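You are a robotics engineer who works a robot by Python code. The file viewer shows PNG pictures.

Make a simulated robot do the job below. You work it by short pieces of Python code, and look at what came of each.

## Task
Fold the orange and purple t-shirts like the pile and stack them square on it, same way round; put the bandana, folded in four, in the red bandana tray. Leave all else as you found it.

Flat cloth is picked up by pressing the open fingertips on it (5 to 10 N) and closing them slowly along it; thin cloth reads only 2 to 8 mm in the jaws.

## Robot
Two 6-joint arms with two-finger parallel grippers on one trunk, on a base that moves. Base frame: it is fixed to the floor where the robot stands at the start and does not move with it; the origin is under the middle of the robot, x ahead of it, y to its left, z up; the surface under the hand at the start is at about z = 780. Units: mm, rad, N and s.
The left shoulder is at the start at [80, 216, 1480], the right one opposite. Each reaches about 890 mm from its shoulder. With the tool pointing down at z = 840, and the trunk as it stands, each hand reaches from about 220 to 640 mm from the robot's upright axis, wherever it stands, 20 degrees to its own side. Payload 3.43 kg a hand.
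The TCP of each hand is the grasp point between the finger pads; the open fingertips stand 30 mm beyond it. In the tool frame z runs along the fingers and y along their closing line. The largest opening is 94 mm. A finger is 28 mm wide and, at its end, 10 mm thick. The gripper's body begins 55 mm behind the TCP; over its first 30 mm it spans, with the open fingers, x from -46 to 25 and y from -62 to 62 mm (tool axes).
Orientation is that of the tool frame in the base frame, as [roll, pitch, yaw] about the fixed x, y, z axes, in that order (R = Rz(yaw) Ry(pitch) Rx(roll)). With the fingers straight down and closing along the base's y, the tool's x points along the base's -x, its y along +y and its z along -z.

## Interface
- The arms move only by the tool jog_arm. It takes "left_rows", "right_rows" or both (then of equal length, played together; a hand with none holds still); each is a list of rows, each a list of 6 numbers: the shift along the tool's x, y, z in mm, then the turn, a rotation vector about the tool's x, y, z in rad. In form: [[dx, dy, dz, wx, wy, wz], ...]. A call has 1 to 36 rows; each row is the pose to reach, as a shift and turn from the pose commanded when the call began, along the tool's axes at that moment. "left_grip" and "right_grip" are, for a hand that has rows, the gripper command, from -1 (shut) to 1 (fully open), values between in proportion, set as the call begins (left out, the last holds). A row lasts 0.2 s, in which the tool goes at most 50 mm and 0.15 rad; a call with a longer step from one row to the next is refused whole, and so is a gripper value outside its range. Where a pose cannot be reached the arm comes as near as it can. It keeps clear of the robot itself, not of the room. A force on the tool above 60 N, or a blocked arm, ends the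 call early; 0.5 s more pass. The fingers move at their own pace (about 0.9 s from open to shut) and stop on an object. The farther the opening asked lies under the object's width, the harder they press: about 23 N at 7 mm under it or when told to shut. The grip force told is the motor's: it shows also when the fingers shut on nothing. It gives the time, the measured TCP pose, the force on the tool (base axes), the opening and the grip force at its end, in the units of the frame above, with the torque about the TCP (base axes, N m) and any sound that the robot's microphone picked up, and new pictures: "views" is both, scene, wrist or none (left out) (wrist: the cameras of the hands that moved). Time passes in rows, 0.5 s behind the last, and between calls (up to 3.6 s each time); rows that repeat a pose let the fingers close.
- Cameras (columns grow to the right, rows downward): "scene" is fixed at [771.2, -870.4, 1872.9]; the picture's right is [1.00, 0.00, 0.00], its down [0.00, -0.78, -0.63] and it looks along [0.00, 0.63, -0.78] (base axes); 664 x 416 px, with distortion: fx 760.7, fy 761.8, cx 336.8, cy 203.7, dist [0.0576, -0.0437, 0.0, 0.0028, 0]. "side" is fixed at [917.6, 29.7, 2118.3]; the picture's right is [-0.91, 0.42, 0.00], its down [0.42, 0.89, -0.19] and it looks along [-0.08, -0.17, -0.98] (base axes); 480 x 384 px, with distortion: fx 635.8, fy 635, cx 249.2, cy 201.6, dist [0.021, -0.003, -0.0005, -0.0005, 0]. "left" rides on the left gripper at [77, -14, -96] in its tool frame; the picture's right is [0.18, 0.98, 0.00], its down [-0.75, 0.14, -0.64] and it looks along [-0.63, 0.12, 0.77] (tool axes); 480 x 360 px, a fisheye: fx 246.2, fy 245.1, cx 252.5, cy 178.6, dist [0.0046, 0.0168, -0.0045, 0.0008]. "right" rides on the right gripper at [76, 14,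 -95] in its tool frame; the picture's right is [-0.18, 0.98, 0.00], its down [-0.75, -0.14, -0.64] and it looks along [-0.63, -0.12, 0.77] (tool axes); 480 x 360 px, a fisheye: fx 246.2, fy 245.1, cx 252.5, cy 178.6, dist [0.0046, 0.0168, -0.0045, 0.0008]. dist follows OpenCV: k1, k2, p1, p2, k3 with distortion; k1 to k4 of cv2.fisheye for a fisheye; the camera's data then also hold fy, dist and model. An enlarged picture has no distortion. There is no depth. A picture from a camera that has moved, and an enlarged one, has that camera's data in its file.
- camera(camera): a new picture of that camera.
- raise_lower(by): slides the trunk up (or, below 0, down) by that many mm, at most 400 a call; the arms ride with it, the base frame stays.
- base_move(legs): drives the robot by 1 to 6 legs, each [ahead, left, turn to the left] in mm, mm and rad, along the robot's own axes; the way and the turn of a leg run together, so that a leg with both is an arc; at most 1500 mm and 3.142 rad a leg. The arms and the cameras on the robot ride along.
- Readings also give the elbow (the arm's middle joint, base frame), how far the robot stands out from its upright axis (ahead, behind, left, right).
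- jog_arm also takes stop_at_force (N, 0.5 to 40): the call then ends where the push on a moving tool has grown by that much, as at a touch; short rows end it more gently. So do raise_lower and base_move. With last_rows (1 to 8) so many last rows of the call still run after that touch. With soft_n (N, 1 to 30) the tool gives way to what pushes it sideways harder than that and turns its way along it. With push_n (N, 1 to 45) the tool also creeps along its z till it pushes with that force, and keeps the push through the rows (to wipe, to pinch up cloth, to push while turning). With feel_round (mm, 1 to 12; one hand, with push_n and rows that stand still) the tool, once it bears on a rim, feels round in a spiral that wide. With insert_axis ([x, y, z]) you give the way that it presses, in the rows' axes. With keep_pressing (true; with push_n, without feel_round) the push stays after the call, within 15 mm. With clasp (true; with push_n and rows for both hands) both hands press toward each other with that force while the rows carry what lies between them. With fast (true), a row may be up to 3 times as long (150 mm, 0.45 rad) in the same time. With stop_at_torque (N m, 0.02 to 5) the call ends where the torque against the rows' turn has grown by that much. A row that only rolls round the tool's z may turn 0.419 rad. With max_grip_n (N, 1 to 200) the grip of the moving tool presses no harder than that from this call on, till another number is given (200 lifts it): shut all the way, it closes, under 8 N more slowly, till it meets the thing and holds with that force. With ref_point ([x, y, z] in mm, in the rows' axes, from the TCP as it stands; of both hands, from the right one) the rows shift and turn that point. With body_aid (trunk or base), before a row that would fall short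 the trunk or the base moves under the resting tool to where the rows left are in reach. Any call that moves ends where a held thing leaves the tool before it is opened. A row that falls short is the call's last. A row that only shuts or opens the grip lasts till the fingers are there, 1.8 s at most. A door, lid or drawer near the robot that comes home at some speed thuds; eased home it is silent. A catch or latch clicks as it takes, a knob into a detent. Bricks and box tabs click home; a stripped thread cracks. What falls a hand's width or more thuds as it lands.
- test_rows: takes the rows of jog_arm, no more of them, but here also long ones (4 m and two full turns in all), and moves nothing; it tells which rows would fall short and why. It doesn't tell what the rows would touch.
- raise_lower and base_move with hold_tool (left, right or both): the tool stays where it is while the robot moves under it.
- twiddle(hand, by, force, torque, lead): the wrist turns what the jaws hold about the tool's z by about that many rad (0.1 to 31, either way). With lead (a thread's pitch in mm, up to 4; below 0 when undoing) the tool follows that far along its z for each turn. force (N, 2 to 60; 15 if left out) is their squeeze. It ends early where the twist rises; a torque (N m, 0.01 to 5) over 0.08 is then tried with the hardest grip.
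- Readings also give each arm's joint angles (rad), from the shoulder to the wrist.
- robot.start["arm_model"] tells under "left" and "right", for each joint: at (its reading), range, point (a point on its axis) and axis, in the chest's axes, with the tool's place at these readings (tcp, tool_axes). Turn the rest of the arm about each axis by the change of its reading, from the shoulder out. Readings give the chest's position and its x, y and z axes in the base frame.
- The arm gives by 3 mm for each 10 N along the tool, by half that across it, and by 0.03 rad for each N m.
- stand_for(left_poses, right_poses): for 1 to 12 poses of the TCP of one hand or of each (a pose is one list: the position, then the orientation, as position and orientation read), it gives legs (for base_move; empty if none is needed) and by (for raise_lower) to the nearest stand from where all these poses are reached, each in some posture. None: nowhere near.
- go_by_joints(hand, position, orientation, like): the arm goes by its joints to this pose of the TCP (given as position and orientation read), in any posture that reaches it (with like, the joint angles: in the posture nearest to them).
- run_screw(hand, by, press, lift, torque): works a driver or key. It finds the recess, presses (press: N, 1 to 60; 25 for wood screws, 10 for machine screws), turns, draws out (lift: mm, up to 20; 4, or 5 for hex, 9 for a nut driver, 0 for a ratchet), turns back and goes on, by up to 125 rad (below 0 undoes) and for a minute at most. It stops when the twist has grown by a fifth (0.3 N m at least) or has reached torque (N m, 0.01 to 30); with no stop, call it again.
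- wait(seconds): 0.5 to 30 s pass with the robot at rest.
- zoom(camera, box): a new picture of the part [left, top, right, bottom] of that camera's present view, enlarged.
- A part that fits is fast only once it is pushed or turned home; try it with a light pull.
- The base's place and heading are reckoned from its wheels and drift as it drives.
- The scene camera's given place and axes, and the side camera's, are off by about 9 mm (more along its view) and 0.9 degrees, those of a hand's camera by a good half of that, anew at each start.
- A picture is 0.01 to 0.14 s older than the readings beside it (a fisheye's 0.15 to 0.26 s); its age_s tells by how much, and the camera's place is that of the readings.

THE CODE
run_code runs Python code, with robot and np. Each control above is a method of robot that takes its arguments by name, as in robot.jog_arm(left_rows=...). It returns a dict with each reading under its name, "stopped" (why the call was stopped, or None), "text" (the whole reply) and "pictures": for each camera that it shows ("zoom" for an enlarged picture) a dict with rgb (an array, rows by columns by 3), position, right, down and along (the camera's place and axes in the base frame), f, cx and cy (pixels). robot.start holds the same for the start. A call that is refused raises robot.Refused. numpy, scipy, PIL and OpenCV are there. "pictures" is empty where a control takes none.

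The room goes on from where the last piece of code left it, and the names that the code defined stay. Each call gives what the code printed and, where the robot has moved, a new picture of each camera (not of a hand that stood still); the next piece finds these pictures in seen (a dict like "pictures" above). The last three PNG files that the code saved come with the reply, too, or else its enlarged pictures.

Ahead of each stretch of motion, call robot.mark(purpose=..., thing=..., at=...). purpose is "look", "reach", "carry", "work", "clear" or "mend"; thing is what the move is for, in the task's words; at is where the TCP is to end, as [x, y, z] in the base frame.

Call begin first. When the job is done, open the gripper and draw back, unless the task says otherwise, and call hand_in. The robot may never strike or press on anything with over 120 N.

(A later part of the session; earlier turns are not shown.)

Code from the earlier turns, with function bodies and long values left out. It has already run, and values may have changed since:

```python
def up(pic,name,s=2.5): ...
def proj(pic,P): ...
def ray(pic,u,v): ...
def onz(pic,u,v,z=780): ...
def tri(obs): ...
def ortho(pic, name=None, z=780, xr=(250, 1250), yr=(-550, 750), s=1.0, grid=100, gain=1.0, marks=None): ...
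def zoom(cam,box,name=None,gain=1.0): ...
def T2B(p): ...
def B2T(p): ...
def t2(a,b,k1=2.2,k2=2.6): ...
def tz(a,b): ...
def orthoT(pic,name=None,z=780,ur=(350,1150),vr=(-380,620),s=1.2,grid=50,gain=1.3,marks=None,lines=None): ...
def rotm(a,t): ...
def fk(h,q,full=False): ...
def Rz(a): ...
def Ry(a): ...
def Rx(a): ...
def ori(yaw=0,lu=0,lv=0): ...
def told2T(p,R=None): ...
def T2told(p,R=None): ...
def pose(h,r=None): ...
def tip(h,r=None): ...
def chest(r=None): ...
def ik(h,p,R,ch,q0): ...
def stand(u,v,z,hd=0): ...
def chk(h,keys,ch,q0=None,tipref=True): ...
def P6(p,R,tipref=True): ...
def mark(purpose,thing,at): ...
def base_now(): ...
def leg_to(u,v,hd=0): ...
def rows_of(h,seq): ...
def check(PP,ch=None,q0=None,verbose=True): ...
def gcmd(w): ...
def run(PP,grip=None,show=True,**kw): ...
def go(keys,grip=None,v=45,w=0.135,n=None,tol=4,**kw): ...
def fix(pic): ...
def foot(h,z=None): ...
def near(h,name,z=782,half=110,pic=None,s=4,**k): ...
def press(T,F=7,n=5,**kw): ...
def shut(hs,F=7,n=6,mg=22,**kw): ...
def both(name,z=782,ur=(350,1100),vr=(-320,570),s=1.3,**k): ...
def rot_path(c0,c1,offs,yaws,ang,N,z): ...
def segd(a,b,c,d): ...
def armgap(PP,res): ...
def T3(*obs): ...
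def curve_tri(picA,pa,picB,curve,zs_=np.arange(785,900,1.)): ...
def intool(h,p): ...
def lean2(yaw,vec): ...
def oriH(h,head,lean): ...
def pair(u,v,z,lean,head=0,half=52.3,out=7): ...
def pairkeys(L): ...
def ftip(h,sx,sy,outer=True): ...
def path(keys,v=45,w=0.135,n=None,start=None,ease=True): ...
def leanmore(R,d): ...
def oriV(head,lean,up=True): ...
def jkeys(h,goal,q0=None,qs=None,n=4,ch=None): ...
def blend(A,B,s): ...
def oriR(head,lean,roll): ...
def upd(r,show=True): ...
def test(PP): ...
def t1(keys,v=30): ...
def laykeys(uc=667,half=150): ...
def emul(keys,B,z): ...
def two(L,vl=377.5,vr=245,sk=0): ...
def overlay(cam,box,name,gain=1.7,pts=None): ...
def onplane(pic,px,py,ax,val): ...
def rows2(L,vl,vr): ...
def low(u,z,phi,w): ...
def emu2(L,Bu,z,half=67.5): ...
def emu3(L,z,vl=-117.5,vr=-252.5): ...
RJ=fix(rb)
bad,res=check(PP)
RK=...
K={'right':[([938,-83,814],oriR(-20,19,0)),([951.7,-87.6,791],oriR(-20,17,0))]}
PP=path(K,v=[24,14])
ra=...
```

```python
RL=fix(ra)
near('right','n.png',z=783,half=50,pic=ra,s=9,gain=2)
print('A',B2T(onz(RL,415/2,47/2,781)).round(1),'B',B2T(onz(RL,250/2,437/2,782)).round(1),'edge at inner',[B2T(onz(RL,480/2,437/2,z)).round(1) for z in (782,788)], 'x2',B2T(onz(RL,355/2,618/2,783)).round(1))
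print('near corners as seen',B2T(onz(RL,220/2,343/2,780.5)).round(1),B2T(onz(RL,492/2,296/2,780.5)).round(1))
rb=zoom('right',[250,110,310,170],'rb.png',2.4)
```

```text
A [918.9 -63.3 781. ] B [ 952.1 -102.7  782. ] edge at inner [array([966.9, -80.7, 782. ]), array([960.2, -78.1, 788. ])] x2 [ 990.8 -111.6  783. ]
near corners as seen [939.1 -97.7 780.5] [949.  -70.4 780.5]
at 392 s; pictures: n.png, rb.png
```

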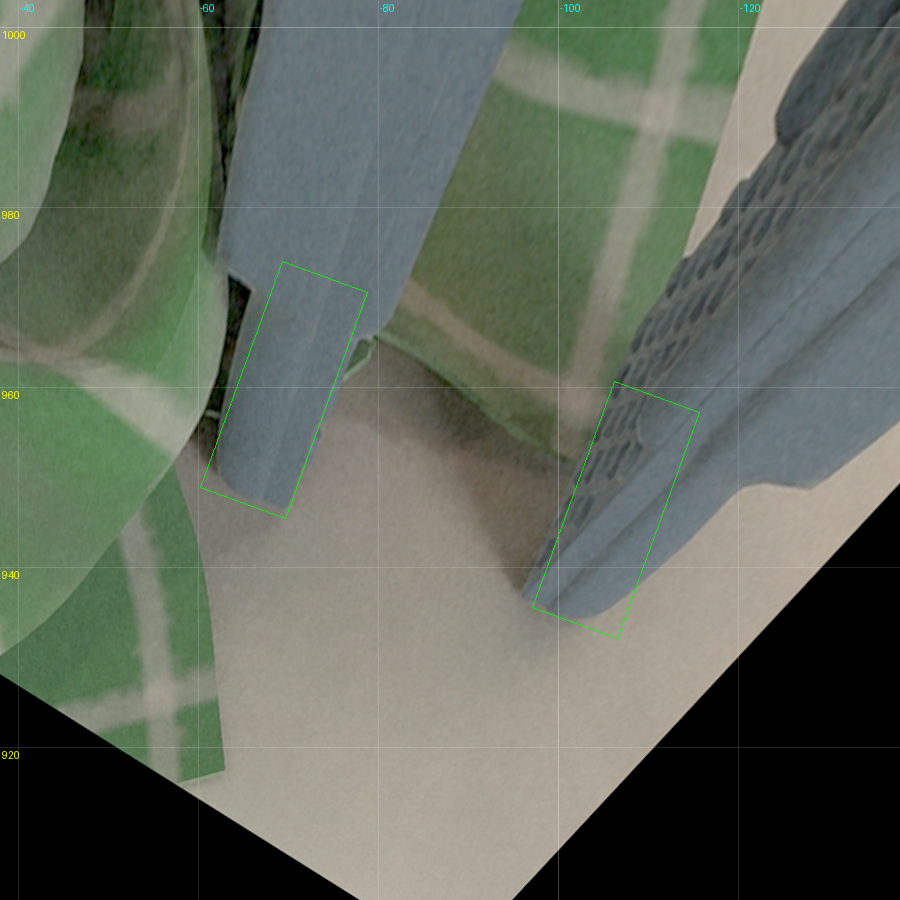

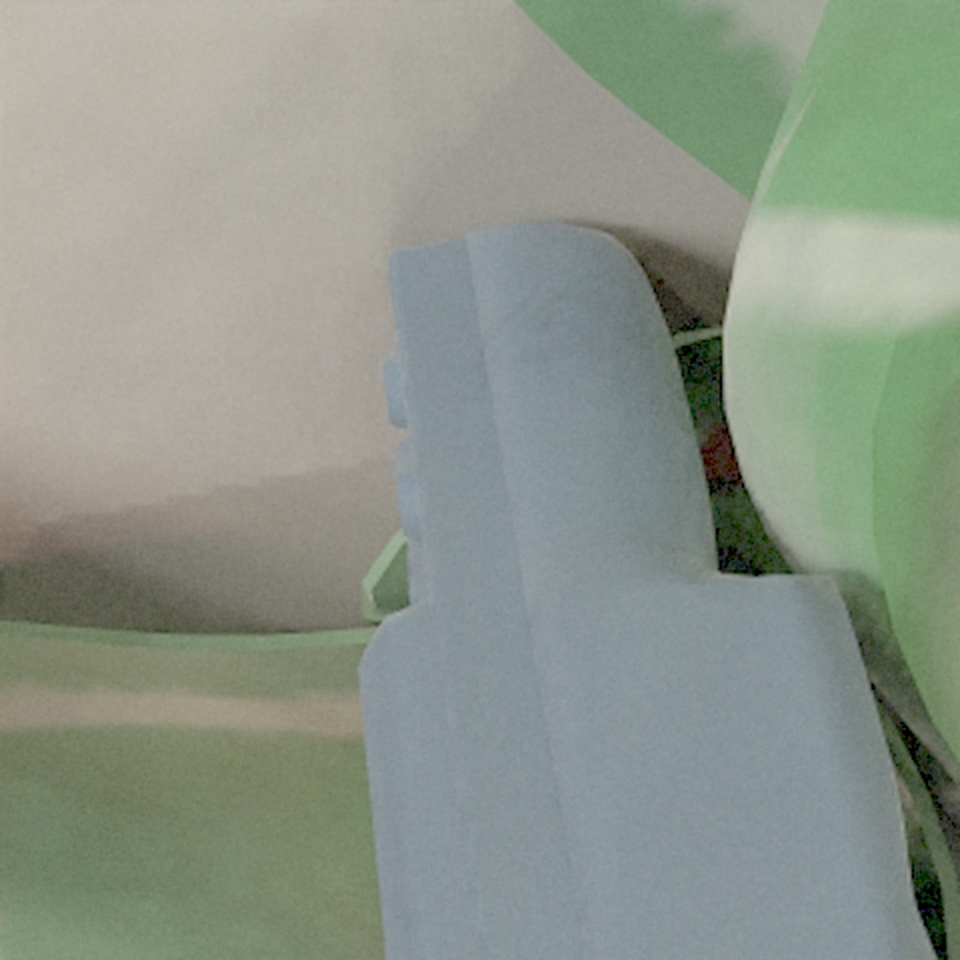

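```python
mark('mend','bandana',[951,-94,806])
K={'right':[([951,-94,806],oriR(-20,17,0))]}
r=go(K,v=14)
r=upd(robot.raise_lower(by=-45,hold_tool='right'))
ra=zoom('right',[190,80,350,240],'ra.png',2.0); RM=fix(ra)
near('right','n.png',z=784,half=60,pic=ra,s=7.5,gain=2)
```

```text
right rows 2 max err 0.0 at 1 elbow zmin 1083 qmin [-0.08  0.78  0.68 -0.12 -1.25  0.43] qmax [-0.08  0.79  0.75 -0.12 -1.2   0.44]
NOTE ["right joints allow a turn about the tool's z of: [2.443, -3.316]", 'stops so far: 1']
t=392.5 stop=None
 left tip [699.4 270.3 924.5] z-axis [ 0.38 -0.05 -0.93] y-axis [0.93 0.01 0.38] F [0.8 1.2 0.9] w 29.9 gf 0.1
 right tip [950.8 -94.3 805. ] z-axis [ 0.27 -0.1  -0.96] y-axis [ 0.34  0.94 -0.01] F [0.8 1.1 0.9] w 29.2 gf 0.1
NOTE ['stops so far: 1']
t=393.9 stop=None
 left tip [700.2 270.1 879.7] z-axis [ 0.38 -0.05 -0.93] y-axis [0.93 0.01 0.38] F [ 0.1 -1.3 -0.3] w 29.9 gf 0.0
 right tip [951.3 -94.2 805. ] z-axis [ 0.27 -0.1  -0.96] y-axis [ 0.34  0.94 -0.01] F [ 0.4 -0.2  0.4] w 29.2 gf 0.1
at 394 s; pictures: scene, right, left, side, ra.png, n.png
```

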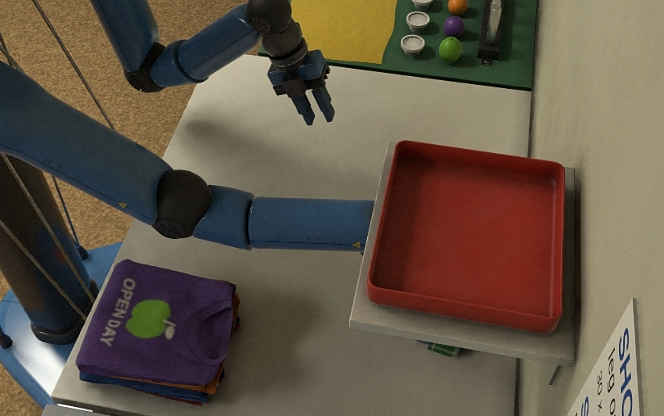

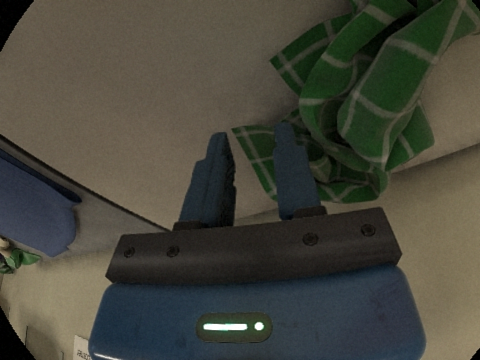

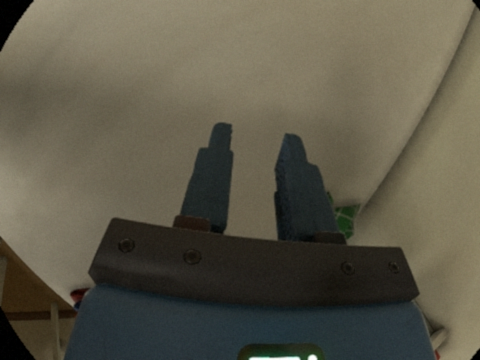

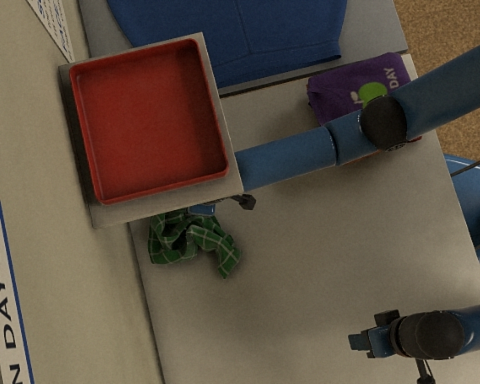

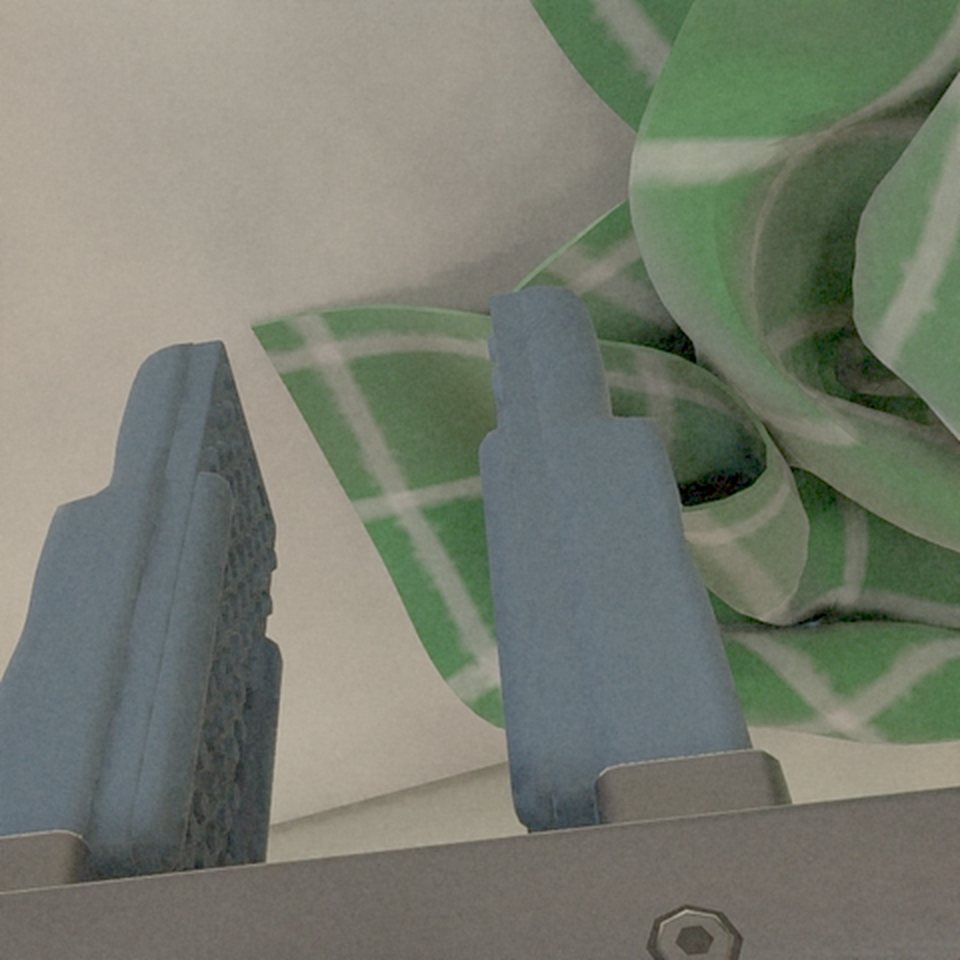

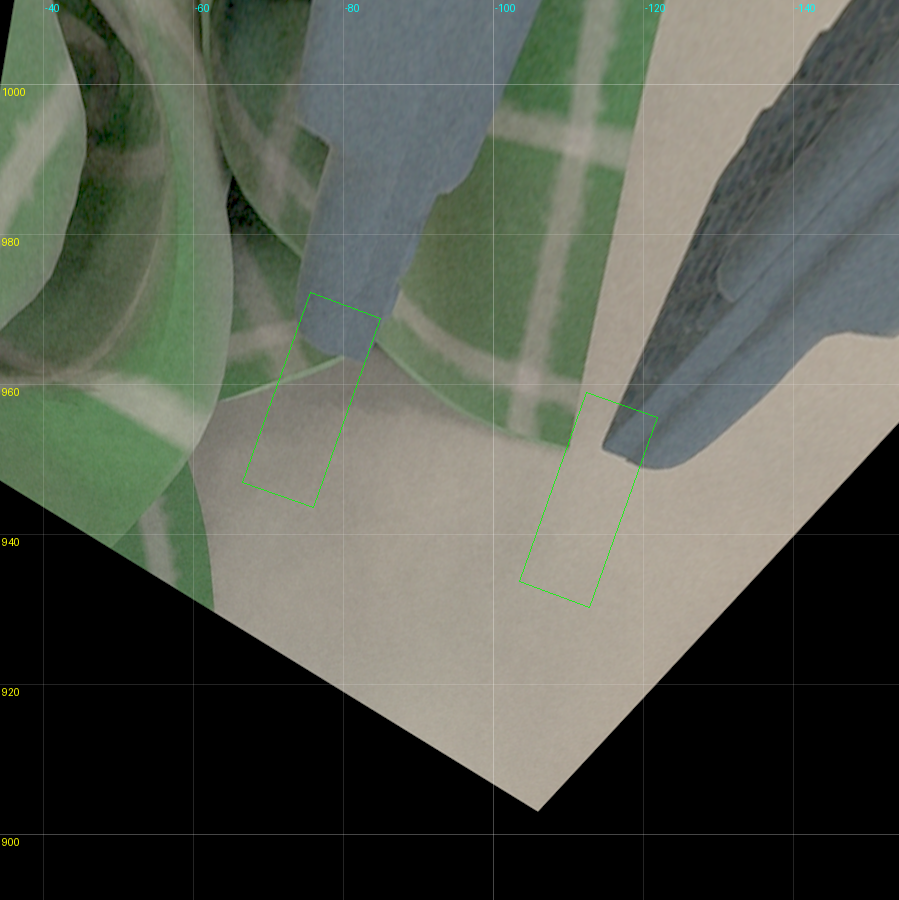

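```python
K={'right':[([974,-108,803],oriR(-13,16,0)),([976,-108.5,790],oriR(-13,16,0))]}
PP=path(K,v=[14,10]); check(PP)
print(emul({'right':[([979,-109,781],oriR(-13,16,0))]},base_now()[:2],chest()[0][2]))
if test(PP):
    mark('reach','bandana',[978,-109,784])
    r=run(PP)
    r=press({'right':tip('right')+5*pose('right')[1][:,2]},F=6,n=4)
    ra=zoom('right',[190,80,350,240],'ra.png',2.0)
```

```text
right rows 5 max err 0.0 at 0 elbow zmin 1039 qmin [-0.07  0.78  0.61 -0.11 -1.39  0.26] qmax [-0.04  0.9   0.87 -0.07 -1.24  0.37]
every row is in reach
TEST: every row is in reach
NOTE ["right joints allow a turn about the tool's z of: [2.618, -3.142]", 'stops so far: 1']
t=395.2 stop=None
 left tip [699.8 270.1 879.2] z-axis [ 0.38 -0.05 -0.93] y-axis [0.93 0.01 0.38] F [ 0.2 -1.4 -0.3] w 29.9 gf 0.0
 right tip [ 975.5 -108.1  789.6] z-axis [ 0.27 -0.06 -0.96] y-axis [0.23 0.97 0.  ] F [ 0.9 -1.1  1.6] w 29.2 gf 0.0
NOTE ["right joints allow a turn about the tool's z of: [2.618, -3.142]", 'stops so far: 1']
t=396.4 stop=None
 left tip [699.4 270.2 879.5] z-axis [ 0.38 -0.05 -0.93] y-axis [0.93 0.01 0.38] F [ 0.  -0.8 -0.3] w 29.9 gf 0.0
 right tip [ 977.6 -108.7  785.2] z-axis [ 0.27 -0.06 -0.96] y-axis [0.23 0.97 0.  ] F [-0.3  0.1  5. ] w 28.8 gf 0.1
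at 397 s; pictures: scene, right, side, ra.png
```

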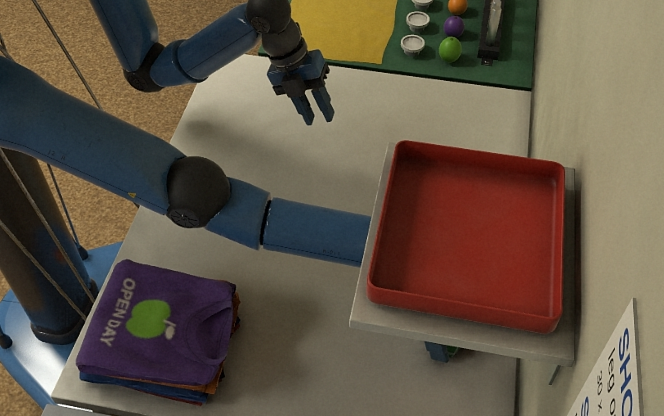

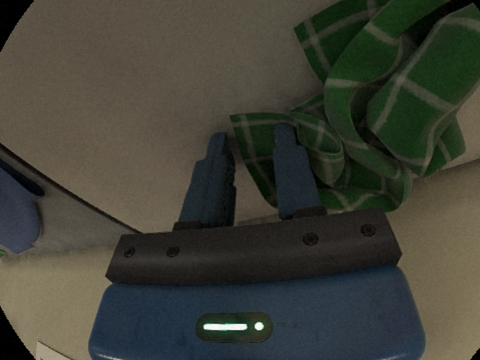

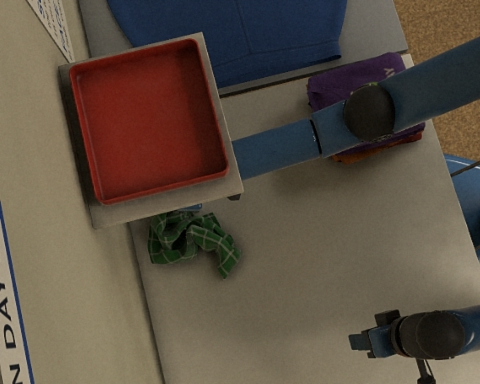

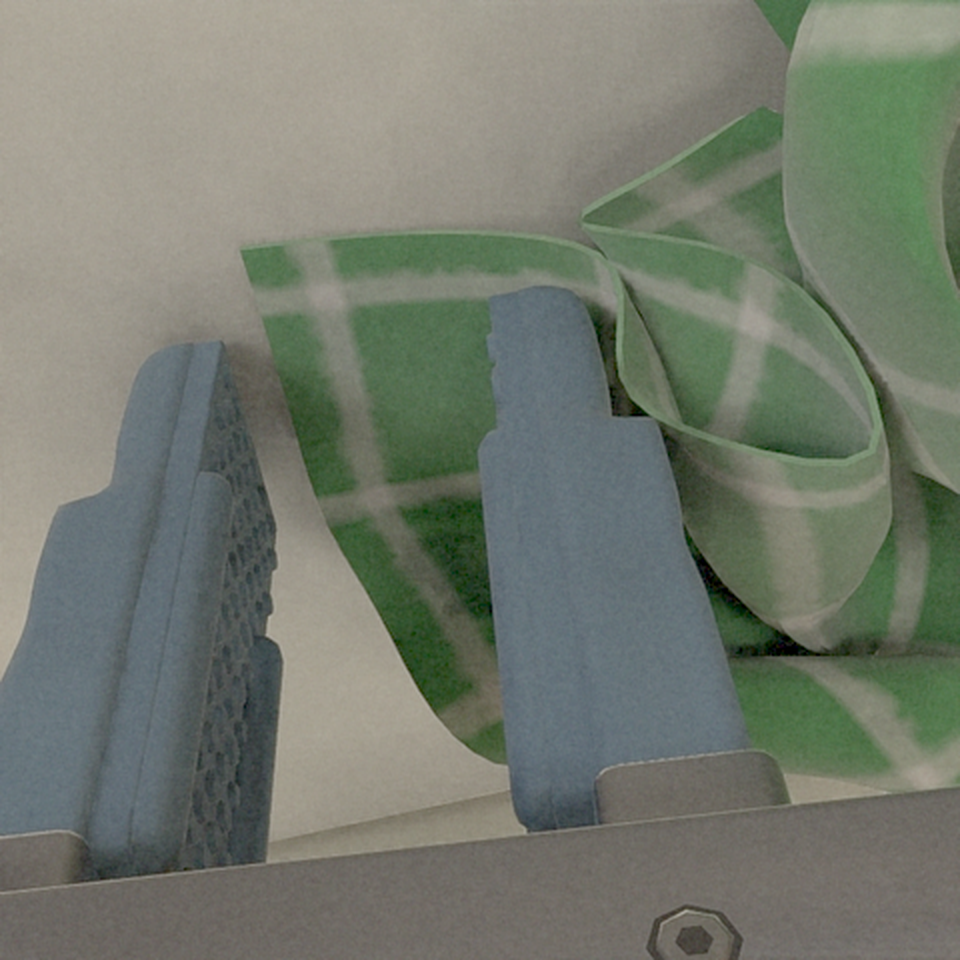

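```python
r=shut(['right'],F=6,n=6)
ra=zoom('right',[190,80,350,240],'ra.png',2.0)
```

```text
NOTE ["right joints allow a turn about the tool's z of: [2.618, -3.142]", 'stops so far: 1']
t=398.3 stop=None
 left tip [699.3 270.3 879.4] z-axis [ 0.38 -0.05 -0.93] y-axis [0.93 0.01 0.38] F [-0.2 -0.8 -0.4] w 29.9 gf 0.1
 right tip [ 978.2 -108.2  785.2] z-axis [ 0.27 -0.06 -0.96] y-axis [0.23 0.97 0.01] F [1.1 0.6 5.9] w 2.9 gf 22.6
at 399 s; pictures: scene, right, side, ra.png
```

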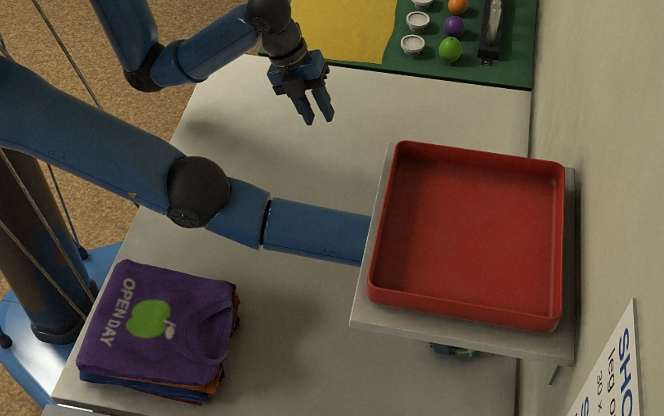

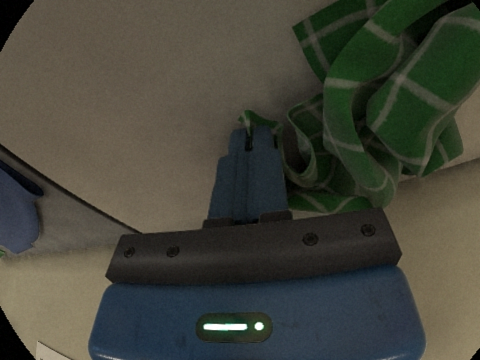

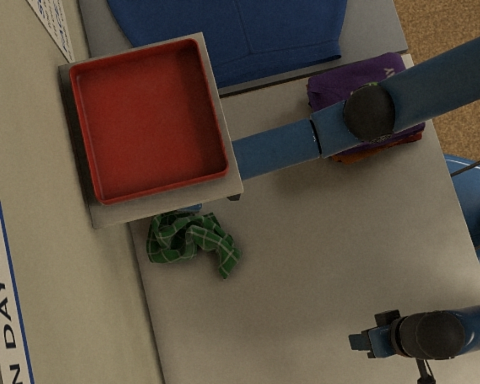

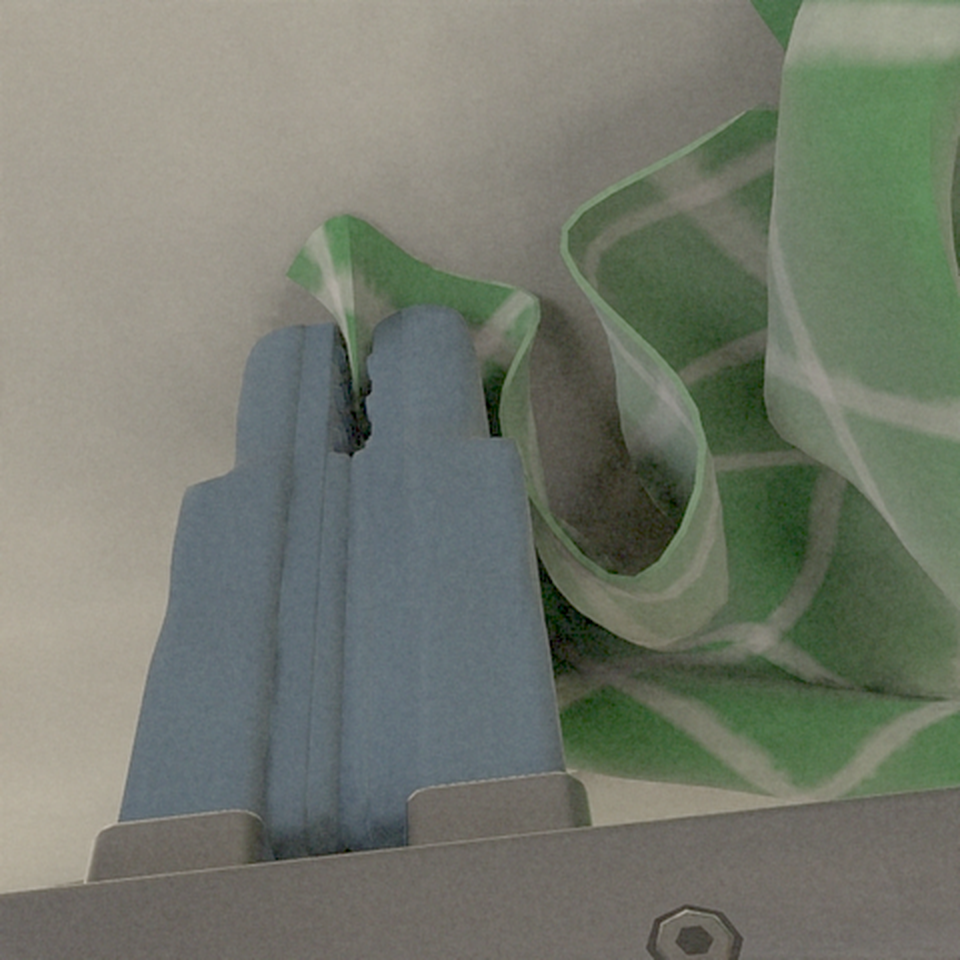

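```python
K={'right':[([962,-108,803],oriR(-13,17,0)),([880,-70,830],oriR(-8,16,0)),([790,-10,850],oriR(0,10,0))]}
PP=path(K,v=[14,30,30]); bad,res=check(PP); print(res['right'][2].round()[::2], res['right'][1].round()[::2])
if test(PP) and res['right'][2][:,2].min()>945:
    mark('carry','bandana',[790,-10,980])
    r=run(PP,max_grip_n=200)
    r=upd(robot.raise_lower(by=130))
    s1=zoom('side',[120,150,320,310],'s1.png',1.8); ra=zoom('right',[100,0,420,240],'ra.png',2.0)
```

```text
right rows 10 max err 0.0 at 8 elbow zmin 951 qmin [-0.22  0.4   0.66 -0.07 -1.94  0.19] qmax [-0.04  0.87  1.7  -0.04 -1.25  0.27]
[[ 593. -101. 1065.]
 [ 559.  -99. 1023.]
 [ 520.  -91.  986.]
 [ 489.  -84.  964.]
 [ 468.  -74.  953.]] [[ 909.  -94. 1017.]
 [ 878.  -89. 1036.]
 [ 832.  -69. 1051.]
 [ 790.  -46. 1065.]
 [ 757.  -19. 1078.]]
TEST: every row is in reach
NOTE ["right joints allow a turn about the tool's z of: [2.793, -3.142]", 'stops so far: 1']
t=401.3 stop=None
 left tip [699.6 269.9 879.6] z-axis [ 0.38 -0.05 -0.93] y-axis [0.93 0.01 0.38] F [-0.2 -1.5 -0.3] w 29.9 gf 0.0
 right tip [789.5 -10.7 846.2] z-axis [ 0.17 -0.   -0.99] y-axis [ 0.  1. -0.] F [0.8 0.  2.3] w 2.2 gf 22.8
NOTE ['stops so far: 1']
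t=403.5 stop=None
 left tip [ 699.8  269.9 1009.1] z-axis [ 0.38 -0.05 -0.93] y-axis [0.93 0.01 0.38] F [1.  0.1 1.9] w 29.9 gf 0.0
 right tip [789.5 -10.9 976.2] z-axis [ 0.17 -0.   -0.99] y-axis [ 0.  1. -0.] F [0.  0.3 0.5] w 2.2 gf 23.2
at 404 s; pictures: scene, right, left, side, s1.png, ra.png
```

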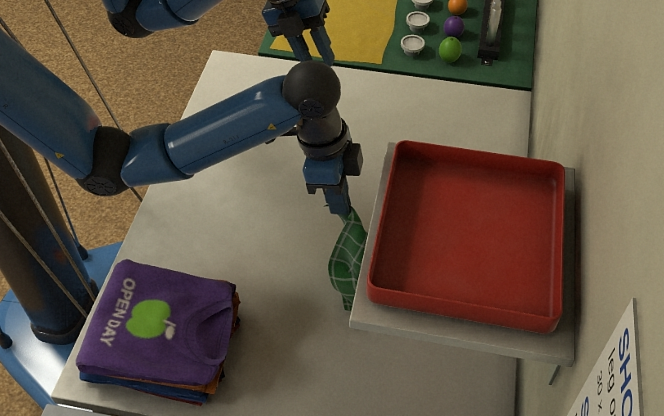

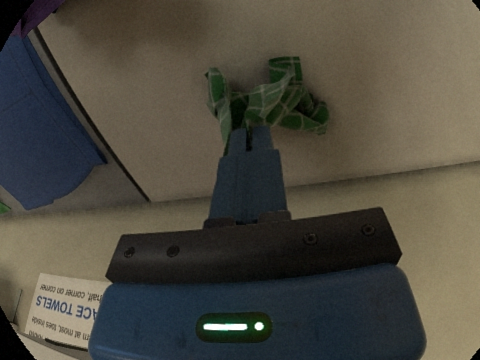

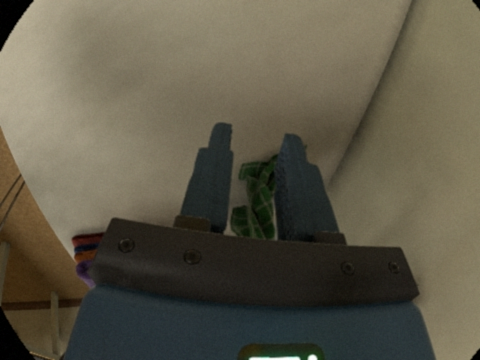

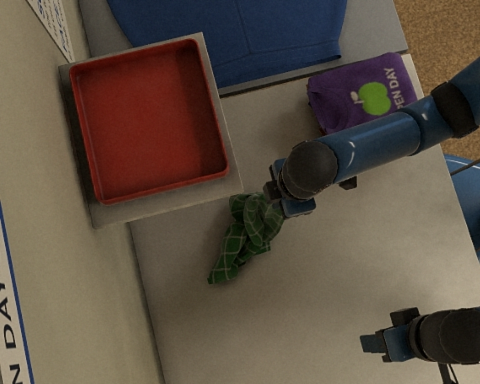

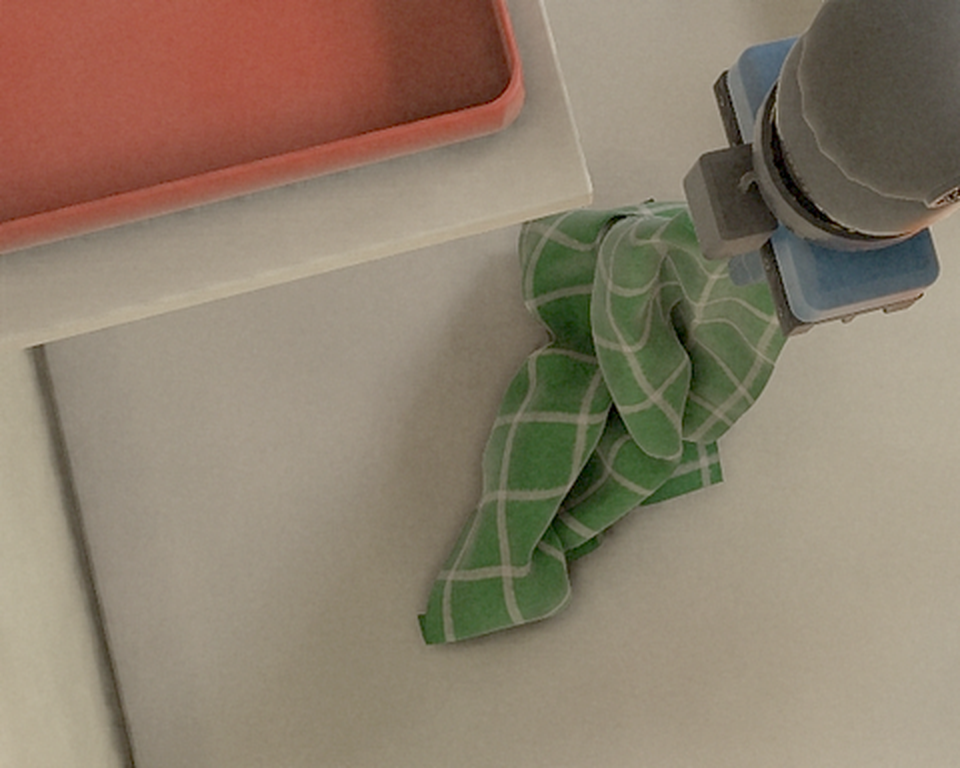

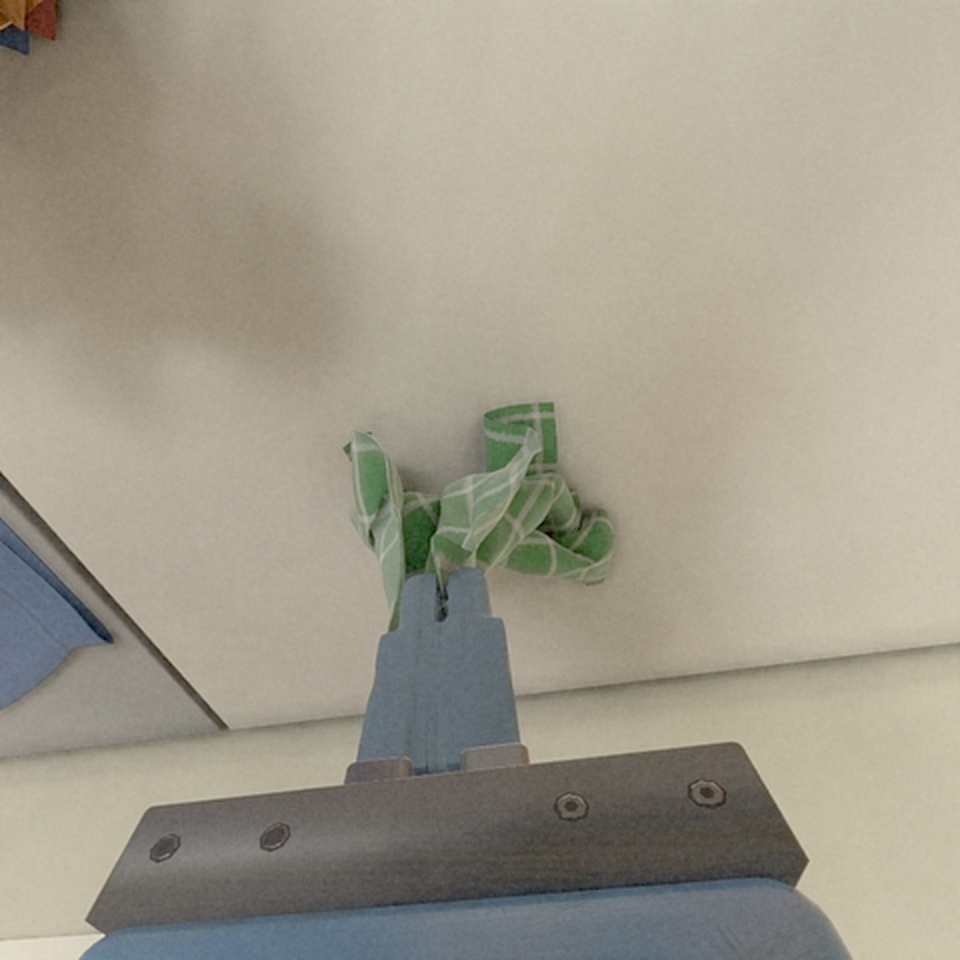

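```python
ra=zoom('right',[200,45,340,150],'ra.png',2.0); RN=fix(ra)
la=zoom('left',[210,145,300,245],'la.png',2.2); LN=fix(la)
sc=zoom('scene',[300,195,400,320],'sc.png',2.0)
print('A side',B2T(onz(s1,361,240.5,781)).round(1))
```

```text
A side [813.5  52.6 781. ]
at 404 s; pictures: ra.png, la.png, sc.png
```

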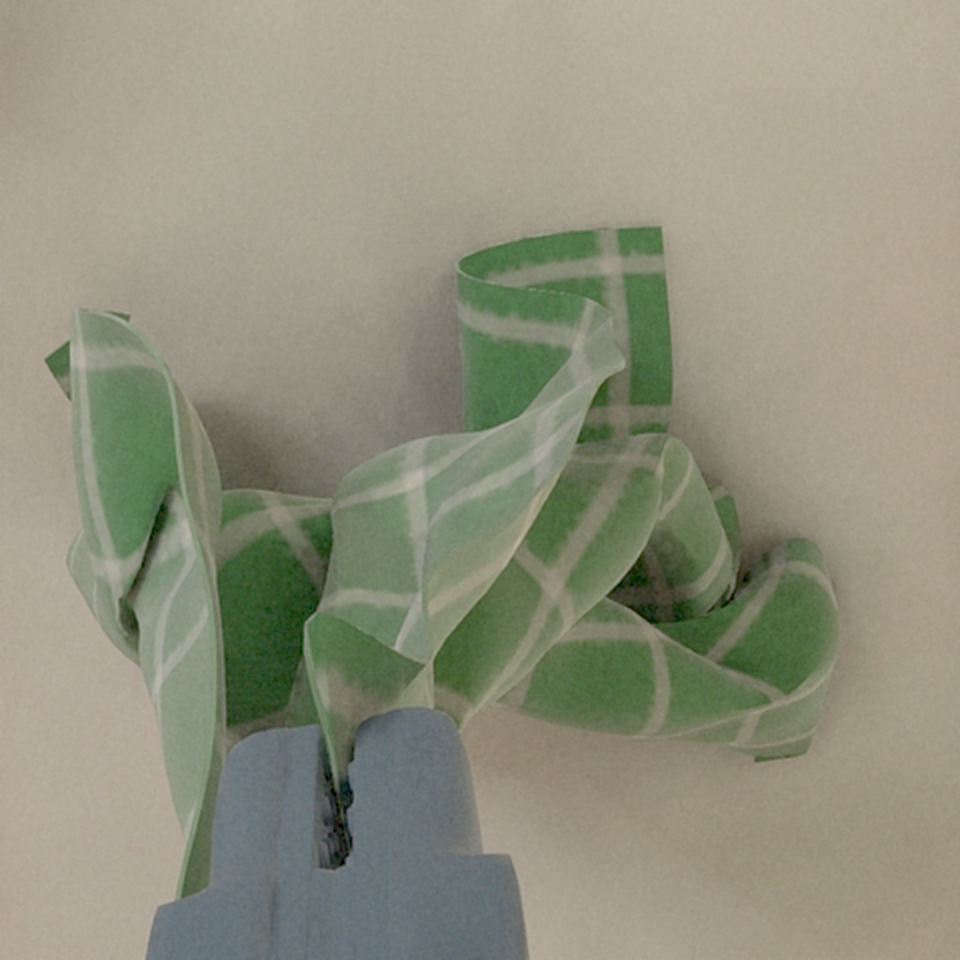

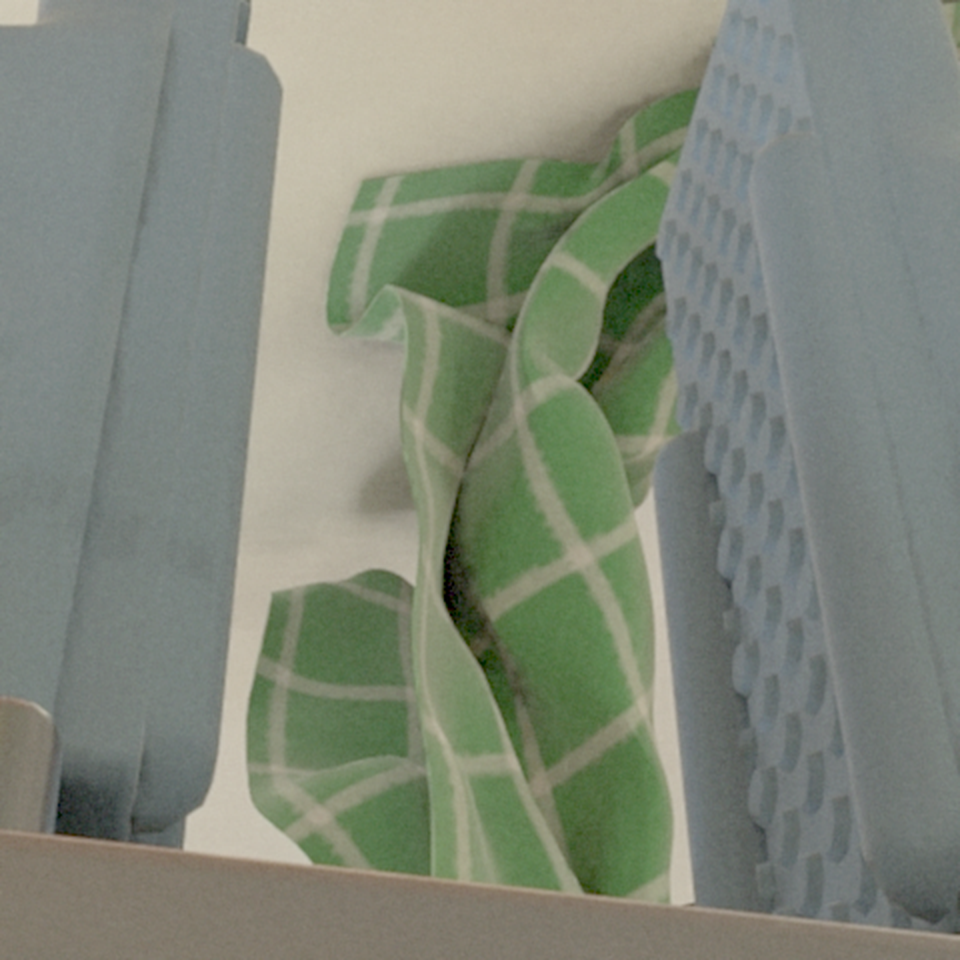

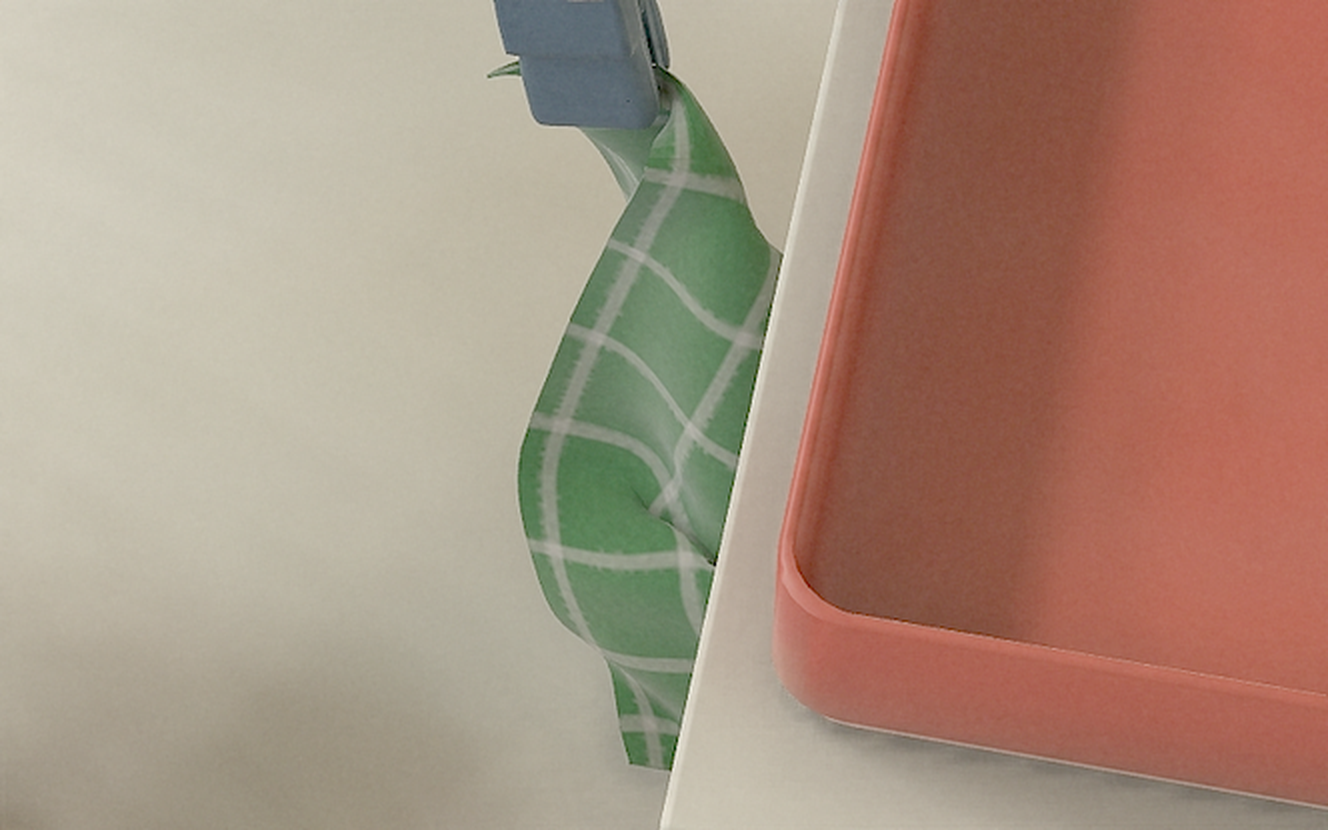

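```python
K={'right':[([782,-65,958],oriR(0,11,0)),([772,-105,935],oriR(0,12,0))],
   'left':[([745,170,935],ori(-45,-20,2)),([812,62,832],oriR(0,18,0))]}
PP=path(K,v=32,w=0.135); bad,res=check(PP); armgap(PP,res)
print(emul({'left':[([836,44,780],oriR(0,15,0))]},base_now()[:2],chest()[0][2]))
if test(PP) and bad<2:
    mark('reach','bandana',[812,62,832])
    r=run(PP,grip={'left':30})
    s1=zoom('side',[180,160,320,300],'s1.png',1.8); la=zoom('left',[130,30,370,230],'la.png',2.0); LO=fix(la)
```

```text
right rows 13 max err 0.0 at 5 elbow zmin 1059 qmin [-0.21  0.26  1.71 -0.04 -1.93  0.01] qmax [-0.02  0.39  1.76 -0.   -1.81  0.18]
left rows 13 max err 0.0 at 9 elbow zmin 1040 qmin [-0.52  0.06  1.11 -0.16 -1.9  -1.34] qmax [-0.14  0.47  2.23 -0.01 -1.3   0.56]
min wrist dist 200, tcp dist 200
left hand would fall short: row 1 (row 1: the arm would meet the other arm; short by 52.0 mm and 0.227 rad; no clear posture reaches the last pose from here; it does with the base 100.0 mm ahead and 0.0 to the left; with body_aid the robot looks for a place from which the rows are in reach)
TEST: every row is in reach
NOTE ["left joints allow a turn about the tool's z of: [3.491, -2.443]", "right joints allow a turn about the tool's z of: [2.967, -2.967]", 'stops so far: 1']
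t=407.5 stop=None
 left tip [811.1  61.7 832.7] z-axis [ 0.31  0.   -0.95] y-axis [0. 1. 0.] F [-0.4 -0.7  1.7] w 29.9 gf 0.1
 right tip [ 772.3 -104.   935.6] z-axis [ 0.21  0.01 -0.98] y-axis [-0.    1.    0.01] F [0.6 1.8 1.2] w 2.2 gf 22.7
at 408 s; pictures: scene, right, left, side, s1.png, la.png
```

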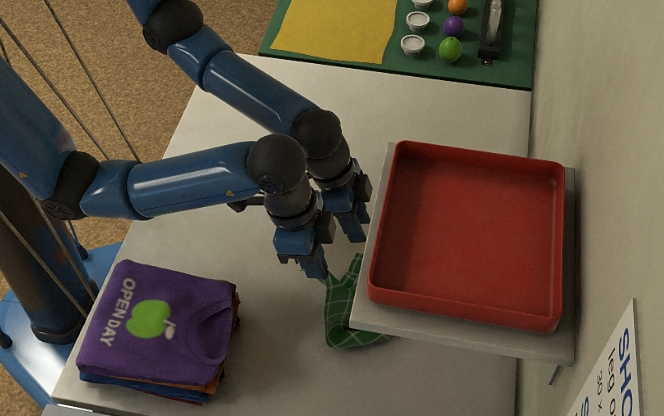

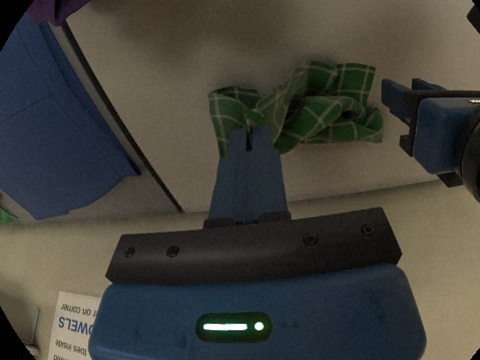

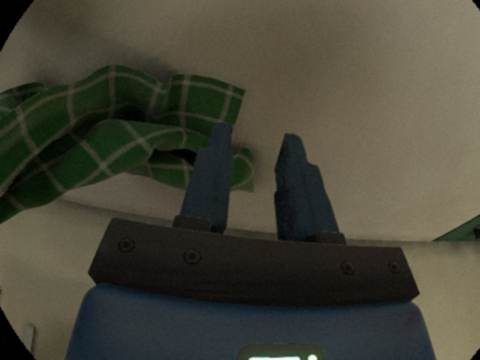

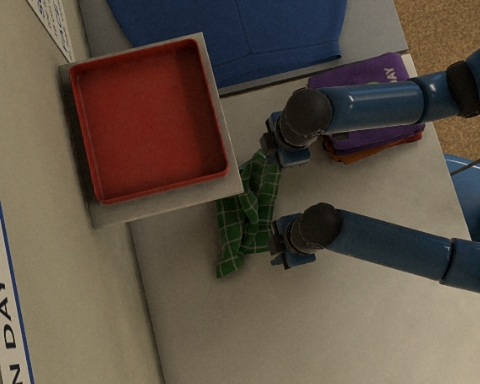

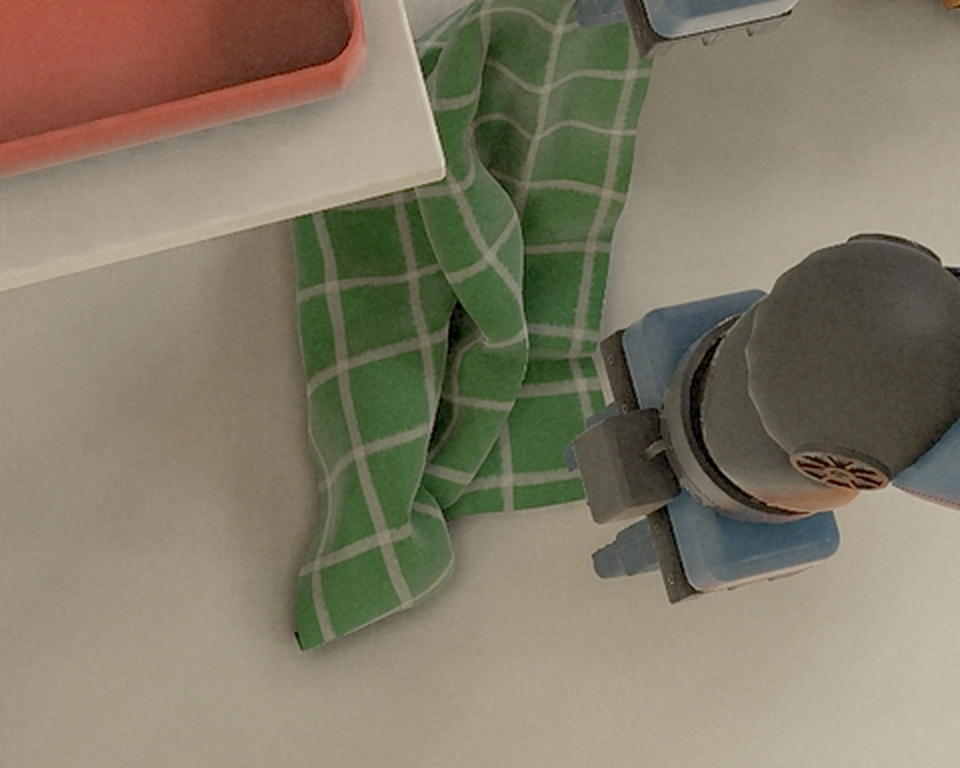

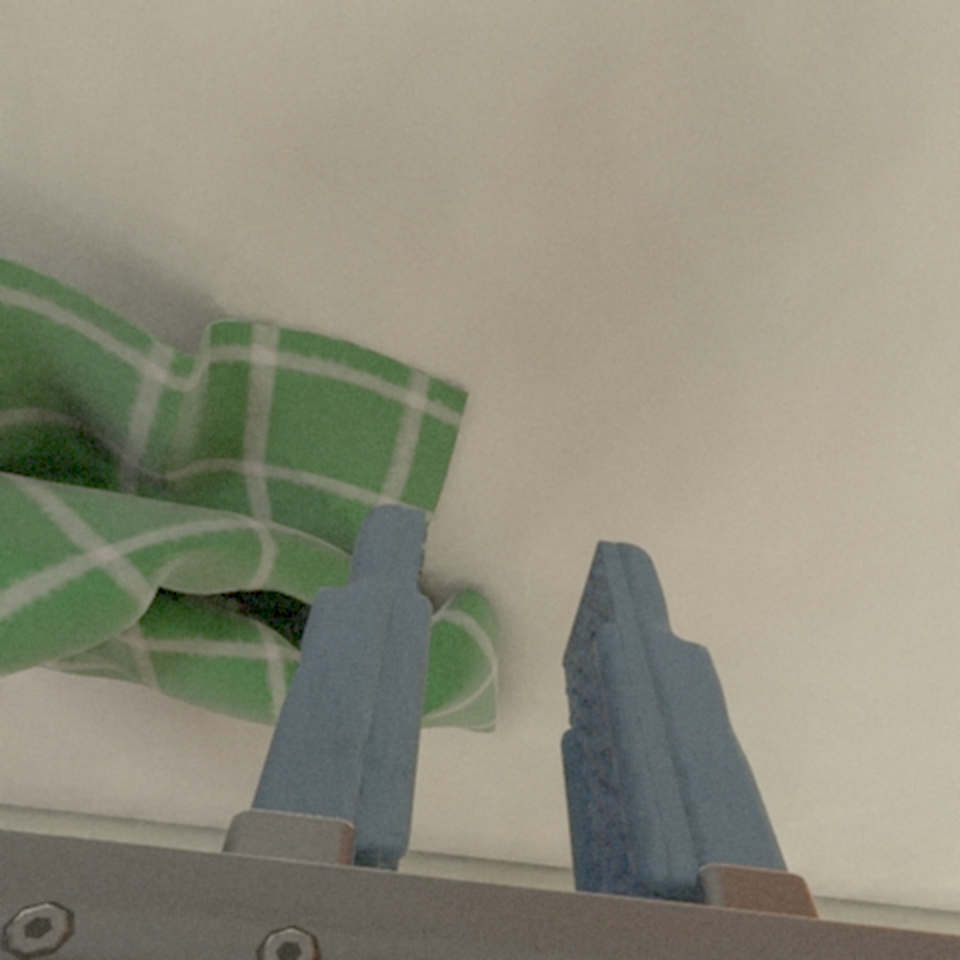

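```python
for nm,p in [('A',(467,393)),('edge',(433,512)),('x1',(414,398)),('x2',(390,502)),('x3',(262,358))]: print(nm,B2T(onz(LO,p[0]/2,p[1]/2,781)).round(1))
for nm,p in [('edge',(585,498)),('edge2',(510,511)),('x2',(507,480))]: print('side',nm,B2T(onz(s1,p[0]/2,p[1]/2,781)).round(1))
overlay('side',[250,230,320,290],'ov1.png')
```

```text
A [812.3  53.3 781. ]
edge [850.4  49.9 781. ]
x1 [816.2  41.8 781. ]
x2 [849.4  38.6 781. ]
x3 [813.1   8.7 781. ]
side edge [816.5  53.1 781. ]
side edge2 [845.8  50.5 781. ]
side x2 [843.8  38.6 781. ]
at 408 s; pictures: ov1.png
```

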